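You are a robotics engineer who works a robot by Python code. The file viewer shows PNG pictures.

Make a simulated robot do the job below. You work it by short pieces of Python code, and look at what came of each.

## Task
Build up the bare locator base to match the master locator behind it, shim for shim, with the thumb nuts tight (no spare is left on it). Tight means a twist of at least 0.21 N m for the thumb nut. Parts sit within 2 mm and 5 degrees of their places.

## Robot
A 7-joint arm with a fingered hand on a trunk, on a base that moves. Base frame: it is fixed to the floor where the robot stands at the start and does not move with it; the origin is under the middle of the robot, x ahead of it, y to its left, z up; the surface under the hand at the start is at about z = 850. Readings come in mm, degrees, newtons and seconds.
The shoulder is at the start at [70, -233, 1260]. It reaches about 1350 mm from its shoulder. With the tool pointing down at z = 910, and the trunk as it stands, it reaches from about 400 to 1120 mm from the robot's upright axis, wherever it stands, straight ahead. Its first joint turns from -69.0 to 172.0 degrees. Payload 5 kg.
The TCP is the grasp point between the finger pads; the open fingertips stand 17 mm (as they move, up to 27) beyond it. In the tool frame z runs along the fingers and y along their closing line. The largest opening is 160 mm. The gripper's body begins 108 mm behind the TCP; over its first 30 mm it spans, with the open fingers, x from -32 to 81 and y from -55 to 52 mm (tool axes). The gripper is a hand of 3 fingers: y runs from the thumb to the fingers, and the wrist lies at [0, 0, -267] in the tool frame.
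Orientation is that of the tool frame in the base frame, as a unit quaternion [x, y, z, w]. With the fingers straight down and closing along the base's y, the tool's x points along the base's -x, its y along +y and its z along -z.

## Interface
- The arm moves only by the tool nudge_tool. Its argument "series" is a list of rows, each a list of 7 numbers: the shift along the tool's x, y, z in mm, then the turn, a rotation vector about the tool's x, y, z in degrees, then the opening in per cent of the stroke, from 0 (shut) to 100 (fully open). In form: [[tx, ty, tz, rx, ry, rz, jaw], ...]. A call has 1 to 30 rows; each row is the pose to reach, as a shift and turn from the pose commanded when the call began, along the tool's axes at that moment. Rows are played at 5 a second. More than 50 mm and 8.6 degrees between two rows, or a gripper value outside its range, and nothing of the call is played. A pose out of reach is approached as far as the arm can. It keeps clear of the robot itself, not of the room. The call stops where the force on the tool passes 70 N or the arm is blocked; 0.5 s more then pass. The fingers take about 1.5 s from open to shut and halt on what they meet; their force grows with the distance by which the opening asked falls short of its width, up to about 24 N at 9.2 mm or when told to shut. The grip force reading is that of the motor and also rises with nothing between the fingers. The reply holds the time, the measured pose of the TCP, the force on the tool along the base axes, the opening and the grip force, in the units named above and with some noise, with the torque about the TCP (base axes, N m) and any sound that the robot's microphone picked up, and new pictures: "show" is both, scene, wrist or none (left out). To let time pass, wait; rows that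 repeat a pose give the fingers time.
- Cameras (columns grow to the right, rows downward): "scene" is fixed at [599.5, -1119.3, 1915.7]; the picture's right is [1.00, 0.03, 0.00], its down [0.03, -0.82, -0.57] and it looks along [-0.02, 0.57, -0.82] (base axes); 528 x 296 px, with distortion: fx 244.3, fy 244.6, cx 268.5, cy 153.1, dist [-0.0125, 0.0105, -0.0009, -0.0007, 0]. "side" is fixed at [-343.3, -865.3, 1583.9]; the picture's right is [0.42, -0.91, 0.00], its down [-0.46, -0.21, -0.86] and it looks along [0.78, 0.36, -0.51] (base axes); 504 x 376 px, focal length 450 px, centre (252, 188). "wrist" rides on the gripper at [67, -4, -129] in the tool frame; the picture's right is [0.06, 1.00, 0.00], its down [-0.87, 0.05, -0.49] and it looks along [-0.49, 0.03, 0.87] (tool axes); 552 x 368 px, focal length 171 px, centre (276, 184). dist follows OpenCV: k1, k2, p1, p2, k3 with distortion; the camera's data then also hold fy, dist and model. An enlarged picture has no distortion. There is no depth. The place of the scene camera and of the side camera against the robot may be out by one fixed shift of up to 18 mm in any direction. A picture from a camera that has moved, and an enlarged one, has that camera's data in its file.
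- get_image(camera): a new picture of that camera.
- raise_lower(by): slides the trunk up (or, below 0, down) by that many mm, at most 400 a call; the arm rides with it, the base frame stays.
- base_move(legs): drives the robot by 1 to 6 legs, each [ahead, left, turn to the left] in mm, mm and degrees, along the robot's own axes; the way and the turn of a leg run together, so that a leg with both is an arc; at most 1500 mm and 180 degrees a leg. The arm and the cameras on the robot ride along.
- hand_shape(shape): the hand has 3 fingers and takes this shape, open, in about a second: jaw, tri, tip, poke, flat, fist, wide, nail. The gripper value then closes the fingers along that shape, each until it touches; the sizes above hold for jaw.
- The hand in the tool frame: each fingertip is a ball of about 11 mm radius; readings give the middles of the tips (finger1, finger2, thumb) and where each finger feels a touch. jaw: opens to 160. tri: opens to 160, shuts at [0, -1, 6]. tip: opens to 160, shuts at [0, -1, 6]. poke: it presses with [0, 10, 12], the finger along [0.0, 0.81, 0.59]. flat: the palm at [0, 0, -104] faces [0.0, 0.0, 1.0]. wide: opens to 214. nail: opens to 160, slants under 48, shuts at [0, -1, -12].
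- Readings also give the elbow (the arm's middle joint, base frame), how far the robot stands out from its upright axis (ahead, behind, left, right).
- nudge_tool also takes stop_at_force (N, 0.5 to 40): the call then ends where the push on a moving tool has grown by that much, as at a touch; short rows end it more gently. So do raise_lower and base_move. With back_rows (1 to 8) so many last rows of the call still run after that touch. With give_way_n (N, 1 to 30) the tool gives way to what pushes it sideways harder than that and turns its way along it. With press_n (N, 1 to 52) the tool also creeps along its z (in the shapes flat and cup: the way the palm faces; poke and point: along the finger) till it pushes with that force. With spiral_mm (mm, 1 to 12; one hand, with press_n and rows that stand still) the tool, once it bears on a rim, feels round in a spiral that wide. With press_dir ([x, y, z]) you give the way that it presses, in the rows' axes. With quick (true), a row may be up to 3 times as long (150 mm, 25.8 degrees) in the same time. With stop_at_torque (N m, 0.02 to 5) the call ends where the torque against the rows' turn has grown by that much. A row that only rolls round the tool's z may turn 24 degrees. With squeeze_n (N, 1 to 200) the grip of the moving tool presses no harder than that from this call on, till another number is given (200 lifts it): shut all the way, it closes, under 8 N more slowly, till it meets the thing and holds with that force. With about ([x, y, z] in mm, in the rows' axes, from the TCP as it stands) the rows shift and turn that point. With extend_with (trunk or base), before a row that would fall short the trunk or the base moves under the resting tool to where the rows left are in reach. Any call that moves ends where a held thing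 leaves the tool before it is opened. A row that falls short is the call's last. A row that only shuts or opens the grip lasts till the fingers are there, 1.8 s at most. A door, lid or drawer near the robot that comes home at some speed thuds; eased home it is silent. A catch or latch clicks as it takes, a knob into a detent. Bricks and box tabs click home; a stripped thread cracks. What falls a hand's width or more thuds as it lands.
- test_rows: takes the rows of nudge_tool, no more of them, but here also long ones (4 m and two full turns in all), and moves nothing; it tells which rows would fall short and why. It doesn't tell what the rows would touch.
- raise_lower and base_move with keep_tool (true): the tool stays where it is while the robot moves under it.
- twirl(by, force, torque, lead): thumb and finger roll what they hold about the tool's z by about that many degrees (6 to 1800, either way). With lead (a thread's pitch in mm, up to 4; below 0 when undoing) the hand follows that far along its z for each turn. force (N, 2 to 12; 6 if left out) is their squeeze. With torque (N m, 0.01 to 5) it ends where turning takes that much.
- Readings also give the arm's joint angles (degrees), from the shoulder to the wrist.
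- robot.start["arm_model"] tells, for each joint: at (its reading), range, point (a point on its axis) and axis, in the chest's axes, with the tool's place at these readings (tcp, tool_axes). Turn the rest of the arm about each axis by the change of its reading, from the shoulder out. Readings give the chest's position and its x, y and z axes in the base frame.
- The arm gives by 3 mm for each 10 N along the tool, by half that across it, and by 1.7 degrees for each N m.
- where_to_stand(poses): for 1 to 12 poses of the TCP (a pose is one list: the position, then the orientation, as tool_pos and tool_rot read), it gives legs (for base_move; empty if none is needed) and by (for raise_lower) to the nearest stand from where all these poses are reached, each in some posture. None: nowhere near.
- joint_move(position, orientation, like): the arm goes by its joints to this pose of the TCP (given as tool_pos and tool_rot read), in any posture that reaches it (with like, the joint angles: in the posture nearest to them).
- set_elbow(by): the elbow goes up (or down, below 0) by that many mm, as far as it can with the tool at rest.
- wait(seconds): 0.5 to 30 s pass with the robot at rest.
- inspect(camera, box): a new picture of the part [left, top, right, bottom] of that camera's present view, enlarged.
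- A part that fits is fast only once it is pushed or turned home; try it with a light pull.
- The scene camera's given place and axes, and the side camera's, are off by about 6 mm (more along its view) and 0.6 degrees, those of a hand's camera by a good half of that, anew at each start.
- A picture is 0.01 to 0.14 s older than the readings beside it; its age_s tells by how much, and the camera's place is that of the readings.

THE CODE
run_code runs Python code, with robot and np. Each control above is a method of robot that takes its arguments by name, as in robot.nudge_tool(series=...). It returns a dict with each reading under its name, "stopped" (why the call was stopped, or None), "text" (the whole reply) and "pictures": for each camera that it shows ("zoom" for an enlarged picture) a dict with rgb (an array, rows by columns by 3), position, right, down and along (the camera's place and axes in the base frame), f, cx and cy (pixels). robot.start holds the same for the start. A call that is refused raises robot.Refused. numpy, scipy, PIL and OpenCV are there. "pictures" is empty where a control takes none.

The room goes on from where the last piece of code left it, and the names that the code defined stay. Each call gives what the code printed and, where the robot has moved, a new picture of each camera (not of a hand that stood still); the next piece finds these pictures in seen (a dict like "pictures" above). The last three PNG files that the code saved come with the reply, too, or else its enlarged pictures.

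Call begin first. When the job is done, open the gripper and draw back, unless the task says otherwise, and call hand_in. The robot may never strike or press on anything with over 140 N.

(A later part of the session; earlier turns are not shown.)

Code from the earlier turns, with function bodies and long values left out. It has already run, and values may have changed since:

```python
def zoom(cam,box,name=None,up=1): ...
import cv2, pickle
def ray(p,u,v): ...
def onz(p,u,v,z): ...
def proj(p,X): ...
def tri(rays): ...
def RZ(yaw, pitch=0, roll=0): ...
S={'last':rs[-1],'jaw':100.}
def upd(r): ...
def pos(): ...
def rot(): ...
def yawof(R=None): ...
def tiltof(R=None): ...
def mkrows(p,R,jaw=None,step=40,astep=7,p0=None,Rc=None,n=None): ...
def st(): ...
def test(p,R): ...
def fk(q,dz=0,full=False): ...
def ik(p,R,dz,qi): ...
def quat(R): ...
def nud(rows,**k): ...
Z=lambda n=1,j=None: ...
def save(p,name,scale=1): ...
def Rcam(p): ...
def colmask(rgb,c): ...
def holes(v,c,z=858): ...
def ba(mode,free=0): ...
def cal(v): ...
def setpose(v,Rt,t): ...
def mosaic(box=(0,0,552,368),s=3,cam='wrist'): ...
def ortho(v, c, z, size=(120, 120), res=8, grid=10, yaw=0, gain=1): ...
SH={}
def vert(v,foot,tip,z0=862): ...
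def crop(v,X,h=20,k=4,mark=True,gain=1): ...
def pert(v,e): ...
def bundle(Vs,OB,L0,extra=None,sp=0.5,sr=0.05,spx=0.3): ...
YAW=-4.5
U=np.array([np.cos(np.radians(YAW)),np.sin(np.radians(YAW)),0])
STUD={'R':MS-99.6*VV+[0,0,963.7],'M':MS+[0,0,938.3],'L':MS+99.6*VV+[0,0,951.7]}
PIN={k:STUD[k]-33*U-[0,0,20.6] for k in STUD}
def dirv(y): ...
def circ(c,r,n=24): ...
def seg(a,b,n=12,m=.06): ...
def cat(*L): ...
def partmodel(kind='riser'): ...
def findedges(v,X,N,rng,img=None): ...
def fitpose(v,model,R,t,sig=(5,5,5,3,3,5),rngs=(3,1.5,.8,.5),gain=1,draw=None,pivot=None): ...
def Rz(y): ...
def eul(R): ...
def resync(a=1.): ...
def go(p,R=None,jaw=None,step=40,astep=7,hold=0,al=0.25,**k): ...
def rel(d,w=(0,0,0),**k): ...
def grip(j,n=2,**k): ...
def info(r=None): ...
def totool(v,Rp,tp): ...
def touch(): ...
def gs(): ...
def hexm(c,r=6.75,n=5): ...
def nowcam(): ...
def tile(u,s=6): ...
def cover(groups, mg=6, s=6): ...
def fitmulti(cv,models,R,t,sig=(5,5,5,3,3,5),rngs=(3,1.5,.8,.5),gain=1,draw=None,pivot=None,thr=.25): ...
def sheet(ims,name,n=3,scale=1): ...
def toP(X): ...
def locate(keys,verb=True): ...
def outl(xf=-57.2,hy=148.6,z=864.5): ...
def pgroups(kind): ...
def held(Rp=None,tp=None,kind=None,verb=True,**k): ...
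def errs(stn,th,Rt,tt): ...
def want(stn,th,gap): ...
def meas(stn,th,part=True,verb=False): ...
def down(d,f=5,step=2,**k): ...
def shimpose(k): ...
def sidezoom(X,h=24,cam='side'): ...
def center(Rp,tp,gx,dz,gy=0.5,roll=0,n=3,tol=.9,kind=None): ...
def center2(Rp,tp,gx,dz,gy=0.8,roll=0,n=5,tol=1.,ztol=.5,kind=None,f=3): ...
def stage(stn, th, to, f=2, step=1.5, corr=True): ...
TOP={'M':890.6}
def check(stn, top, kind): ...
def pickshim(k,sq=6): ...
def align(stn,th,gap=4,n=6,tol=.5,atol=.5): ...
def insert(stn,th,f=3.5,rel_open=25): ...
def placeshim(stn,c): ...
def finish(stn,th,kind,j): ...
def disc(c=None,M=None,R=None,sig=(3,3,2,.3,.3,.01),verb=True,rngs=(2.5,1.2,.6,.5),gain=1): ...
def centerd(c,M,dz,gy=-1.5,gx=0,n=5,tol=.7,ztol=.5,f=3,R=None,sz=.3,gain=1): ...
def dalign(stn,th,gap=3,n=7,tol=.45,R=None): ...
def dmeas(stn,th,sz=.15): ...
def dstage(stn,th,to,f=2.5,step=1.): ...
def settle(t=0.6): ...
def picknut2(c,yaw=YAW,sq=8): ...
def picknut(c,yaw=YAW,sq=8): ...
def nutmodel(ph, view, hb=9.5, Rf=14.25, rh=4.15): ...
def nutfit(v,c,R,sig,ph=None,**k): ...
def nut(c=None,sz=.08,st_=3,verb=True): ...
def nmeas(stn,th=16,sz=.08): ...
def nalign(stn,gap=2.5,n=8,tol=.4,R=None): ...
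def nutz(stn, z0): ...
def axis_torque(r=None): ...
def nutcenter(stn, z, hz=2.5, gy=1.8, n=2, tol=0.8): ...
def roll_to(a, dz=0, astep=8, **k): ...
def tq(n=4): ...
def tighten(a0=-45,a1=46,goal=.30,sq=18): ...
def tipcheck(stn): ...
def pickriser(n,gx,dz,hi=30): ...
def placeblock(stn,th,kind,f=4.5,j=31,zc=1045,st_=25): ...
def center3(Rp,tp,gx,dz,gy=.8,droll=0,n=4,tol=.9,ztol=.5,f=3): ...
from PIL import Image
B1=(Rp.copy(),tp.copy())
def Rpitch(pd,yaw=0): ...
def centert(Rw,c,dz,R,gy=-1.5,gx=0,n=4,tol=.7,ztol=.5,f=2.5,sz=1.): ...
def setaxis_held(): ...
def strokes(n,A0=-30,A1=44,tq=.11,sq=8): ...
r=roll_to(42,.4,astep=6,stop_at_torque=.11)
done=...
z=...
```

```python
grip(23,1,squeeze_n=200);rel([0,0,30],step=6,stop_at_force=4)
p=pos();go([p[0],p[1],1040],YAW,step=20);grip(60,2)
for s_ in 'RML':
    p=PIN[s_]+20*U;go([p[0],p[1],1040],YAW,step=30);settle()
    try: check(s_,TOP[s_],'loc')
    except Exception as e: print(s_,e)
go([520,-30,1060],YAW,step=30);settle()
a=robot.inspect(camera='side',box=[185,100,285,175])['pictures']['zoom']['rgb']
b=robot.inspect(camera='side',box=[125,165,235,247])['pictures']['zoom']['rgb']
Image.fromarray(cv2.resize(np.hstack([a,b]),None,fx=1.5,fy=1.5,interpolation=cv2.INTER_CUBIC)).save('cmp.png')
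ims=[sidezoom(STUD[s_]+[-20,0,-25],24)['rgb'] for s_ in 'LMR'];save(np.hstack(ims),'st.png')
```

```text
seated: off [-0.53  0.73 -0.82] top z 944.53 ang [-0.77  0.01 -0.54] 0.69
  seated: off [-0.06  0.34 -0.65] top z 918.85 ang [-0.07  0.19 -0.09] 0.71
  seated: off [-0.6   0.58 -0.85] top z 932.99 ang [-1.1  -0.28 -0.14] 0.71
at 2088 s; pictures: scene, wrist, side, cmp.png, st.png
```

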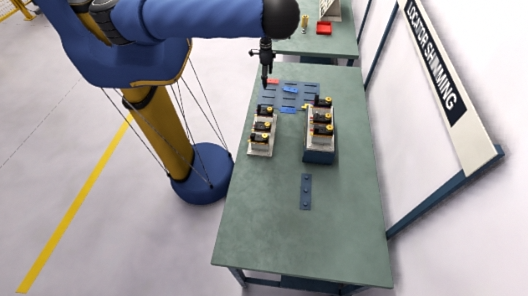

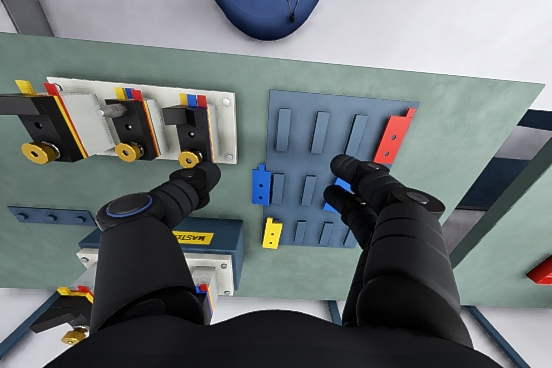

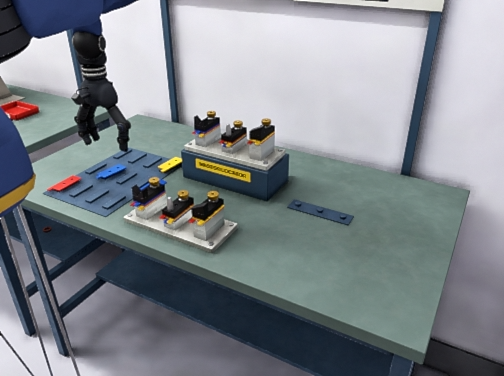

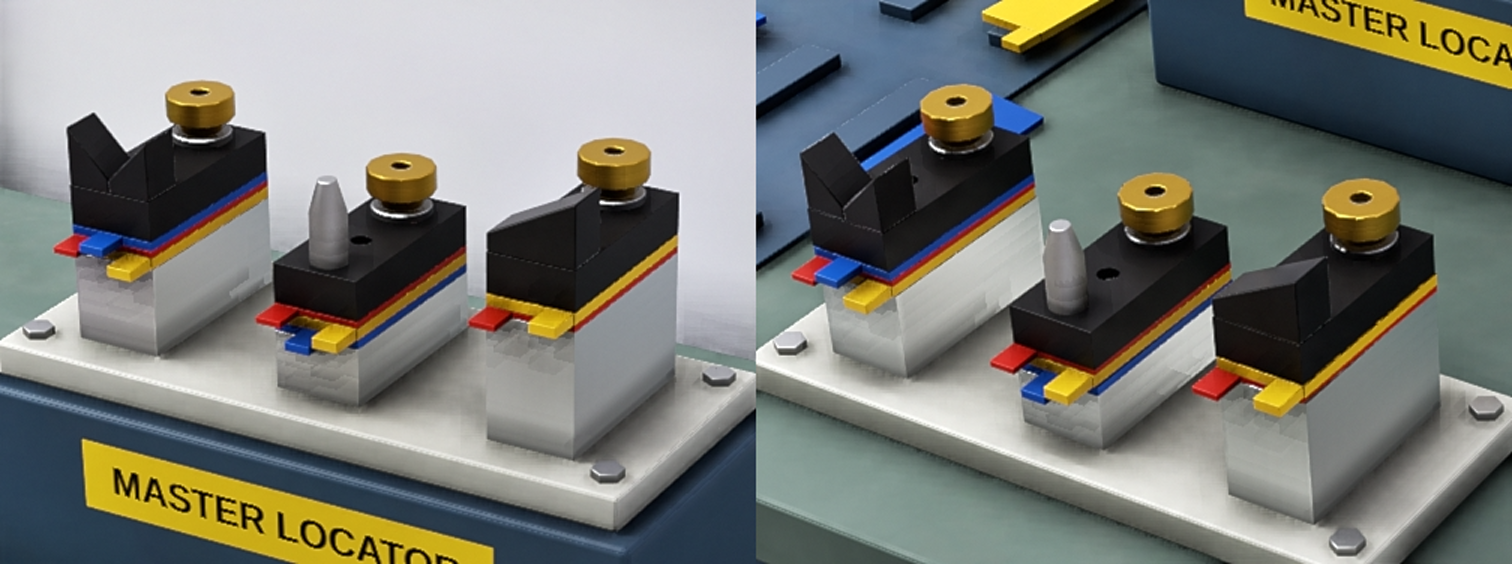

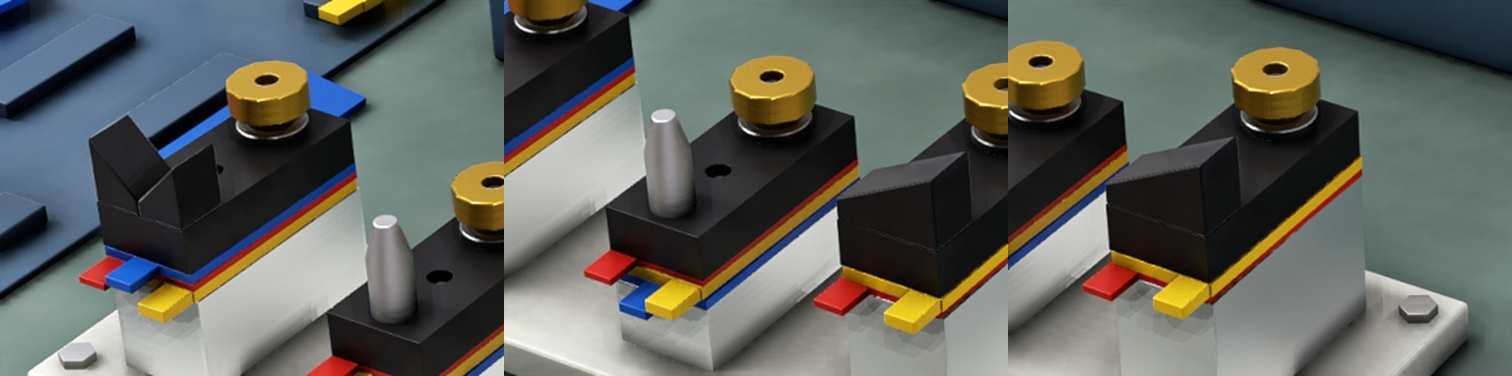

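```python
go([600,-50,1045],YAW,step=30);settle()
v,Rp,tp,inf=held(B1[0],B1[1],'shim');print('spare blue moved by',np.linalg.norm(tp-SH['b1'][1]),eul(Rp))
go([480,-40,1120],YAW,step=30);grip(100,3,squeeze_n=200);robot.wait(seconds=2);st()
```

```text
part [641.15 -62.15 856.56] [-4.14  0.54  7.98] in tool [-41.73  -8.81 188.1 ] [0.36 0.78 7.87] 0.8 0.102
spare blue moved by 38.21022126900572 [-4.14  0.54  7.98]
t 2093.3 pos [ 479.   -41.5 1119.1] yaw -4.59 tilt [0.23 0.11] F [-0.6, 0.2, 0.5] T [0.01, -0.03, -0.01] op 159.8 gf 0.0 J [106.9, 17.1, -110.2, 129.2, -68.4, 2.9, 114.7]
at 2095 s; pictures: scene, wrist, side, 3945_zoom.png
```

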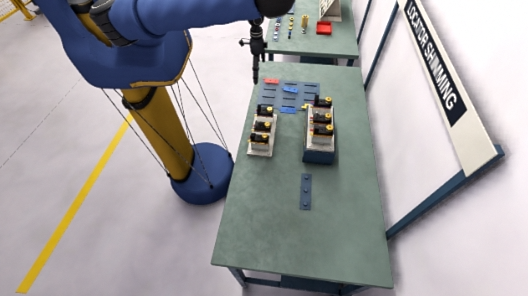

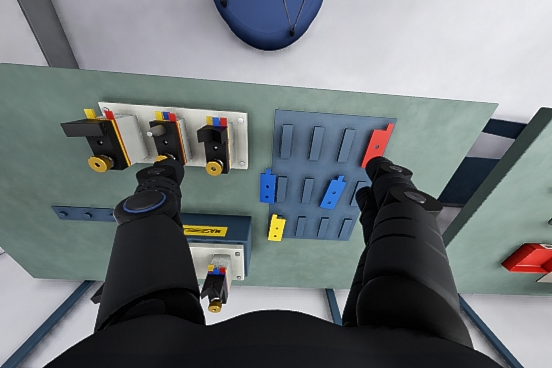

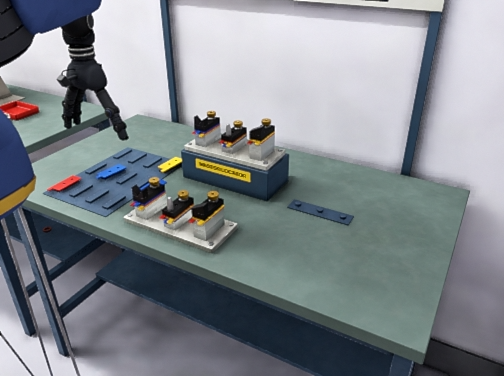

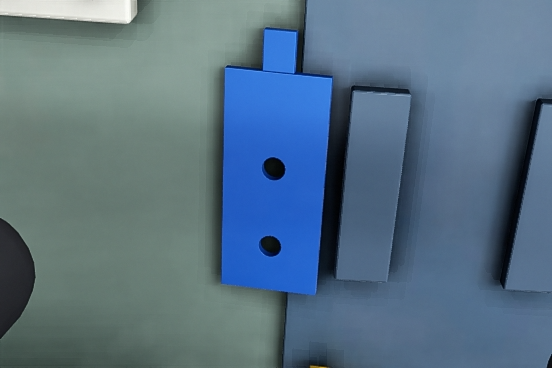

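Request:
hand_in()

```text
Handed in.
```

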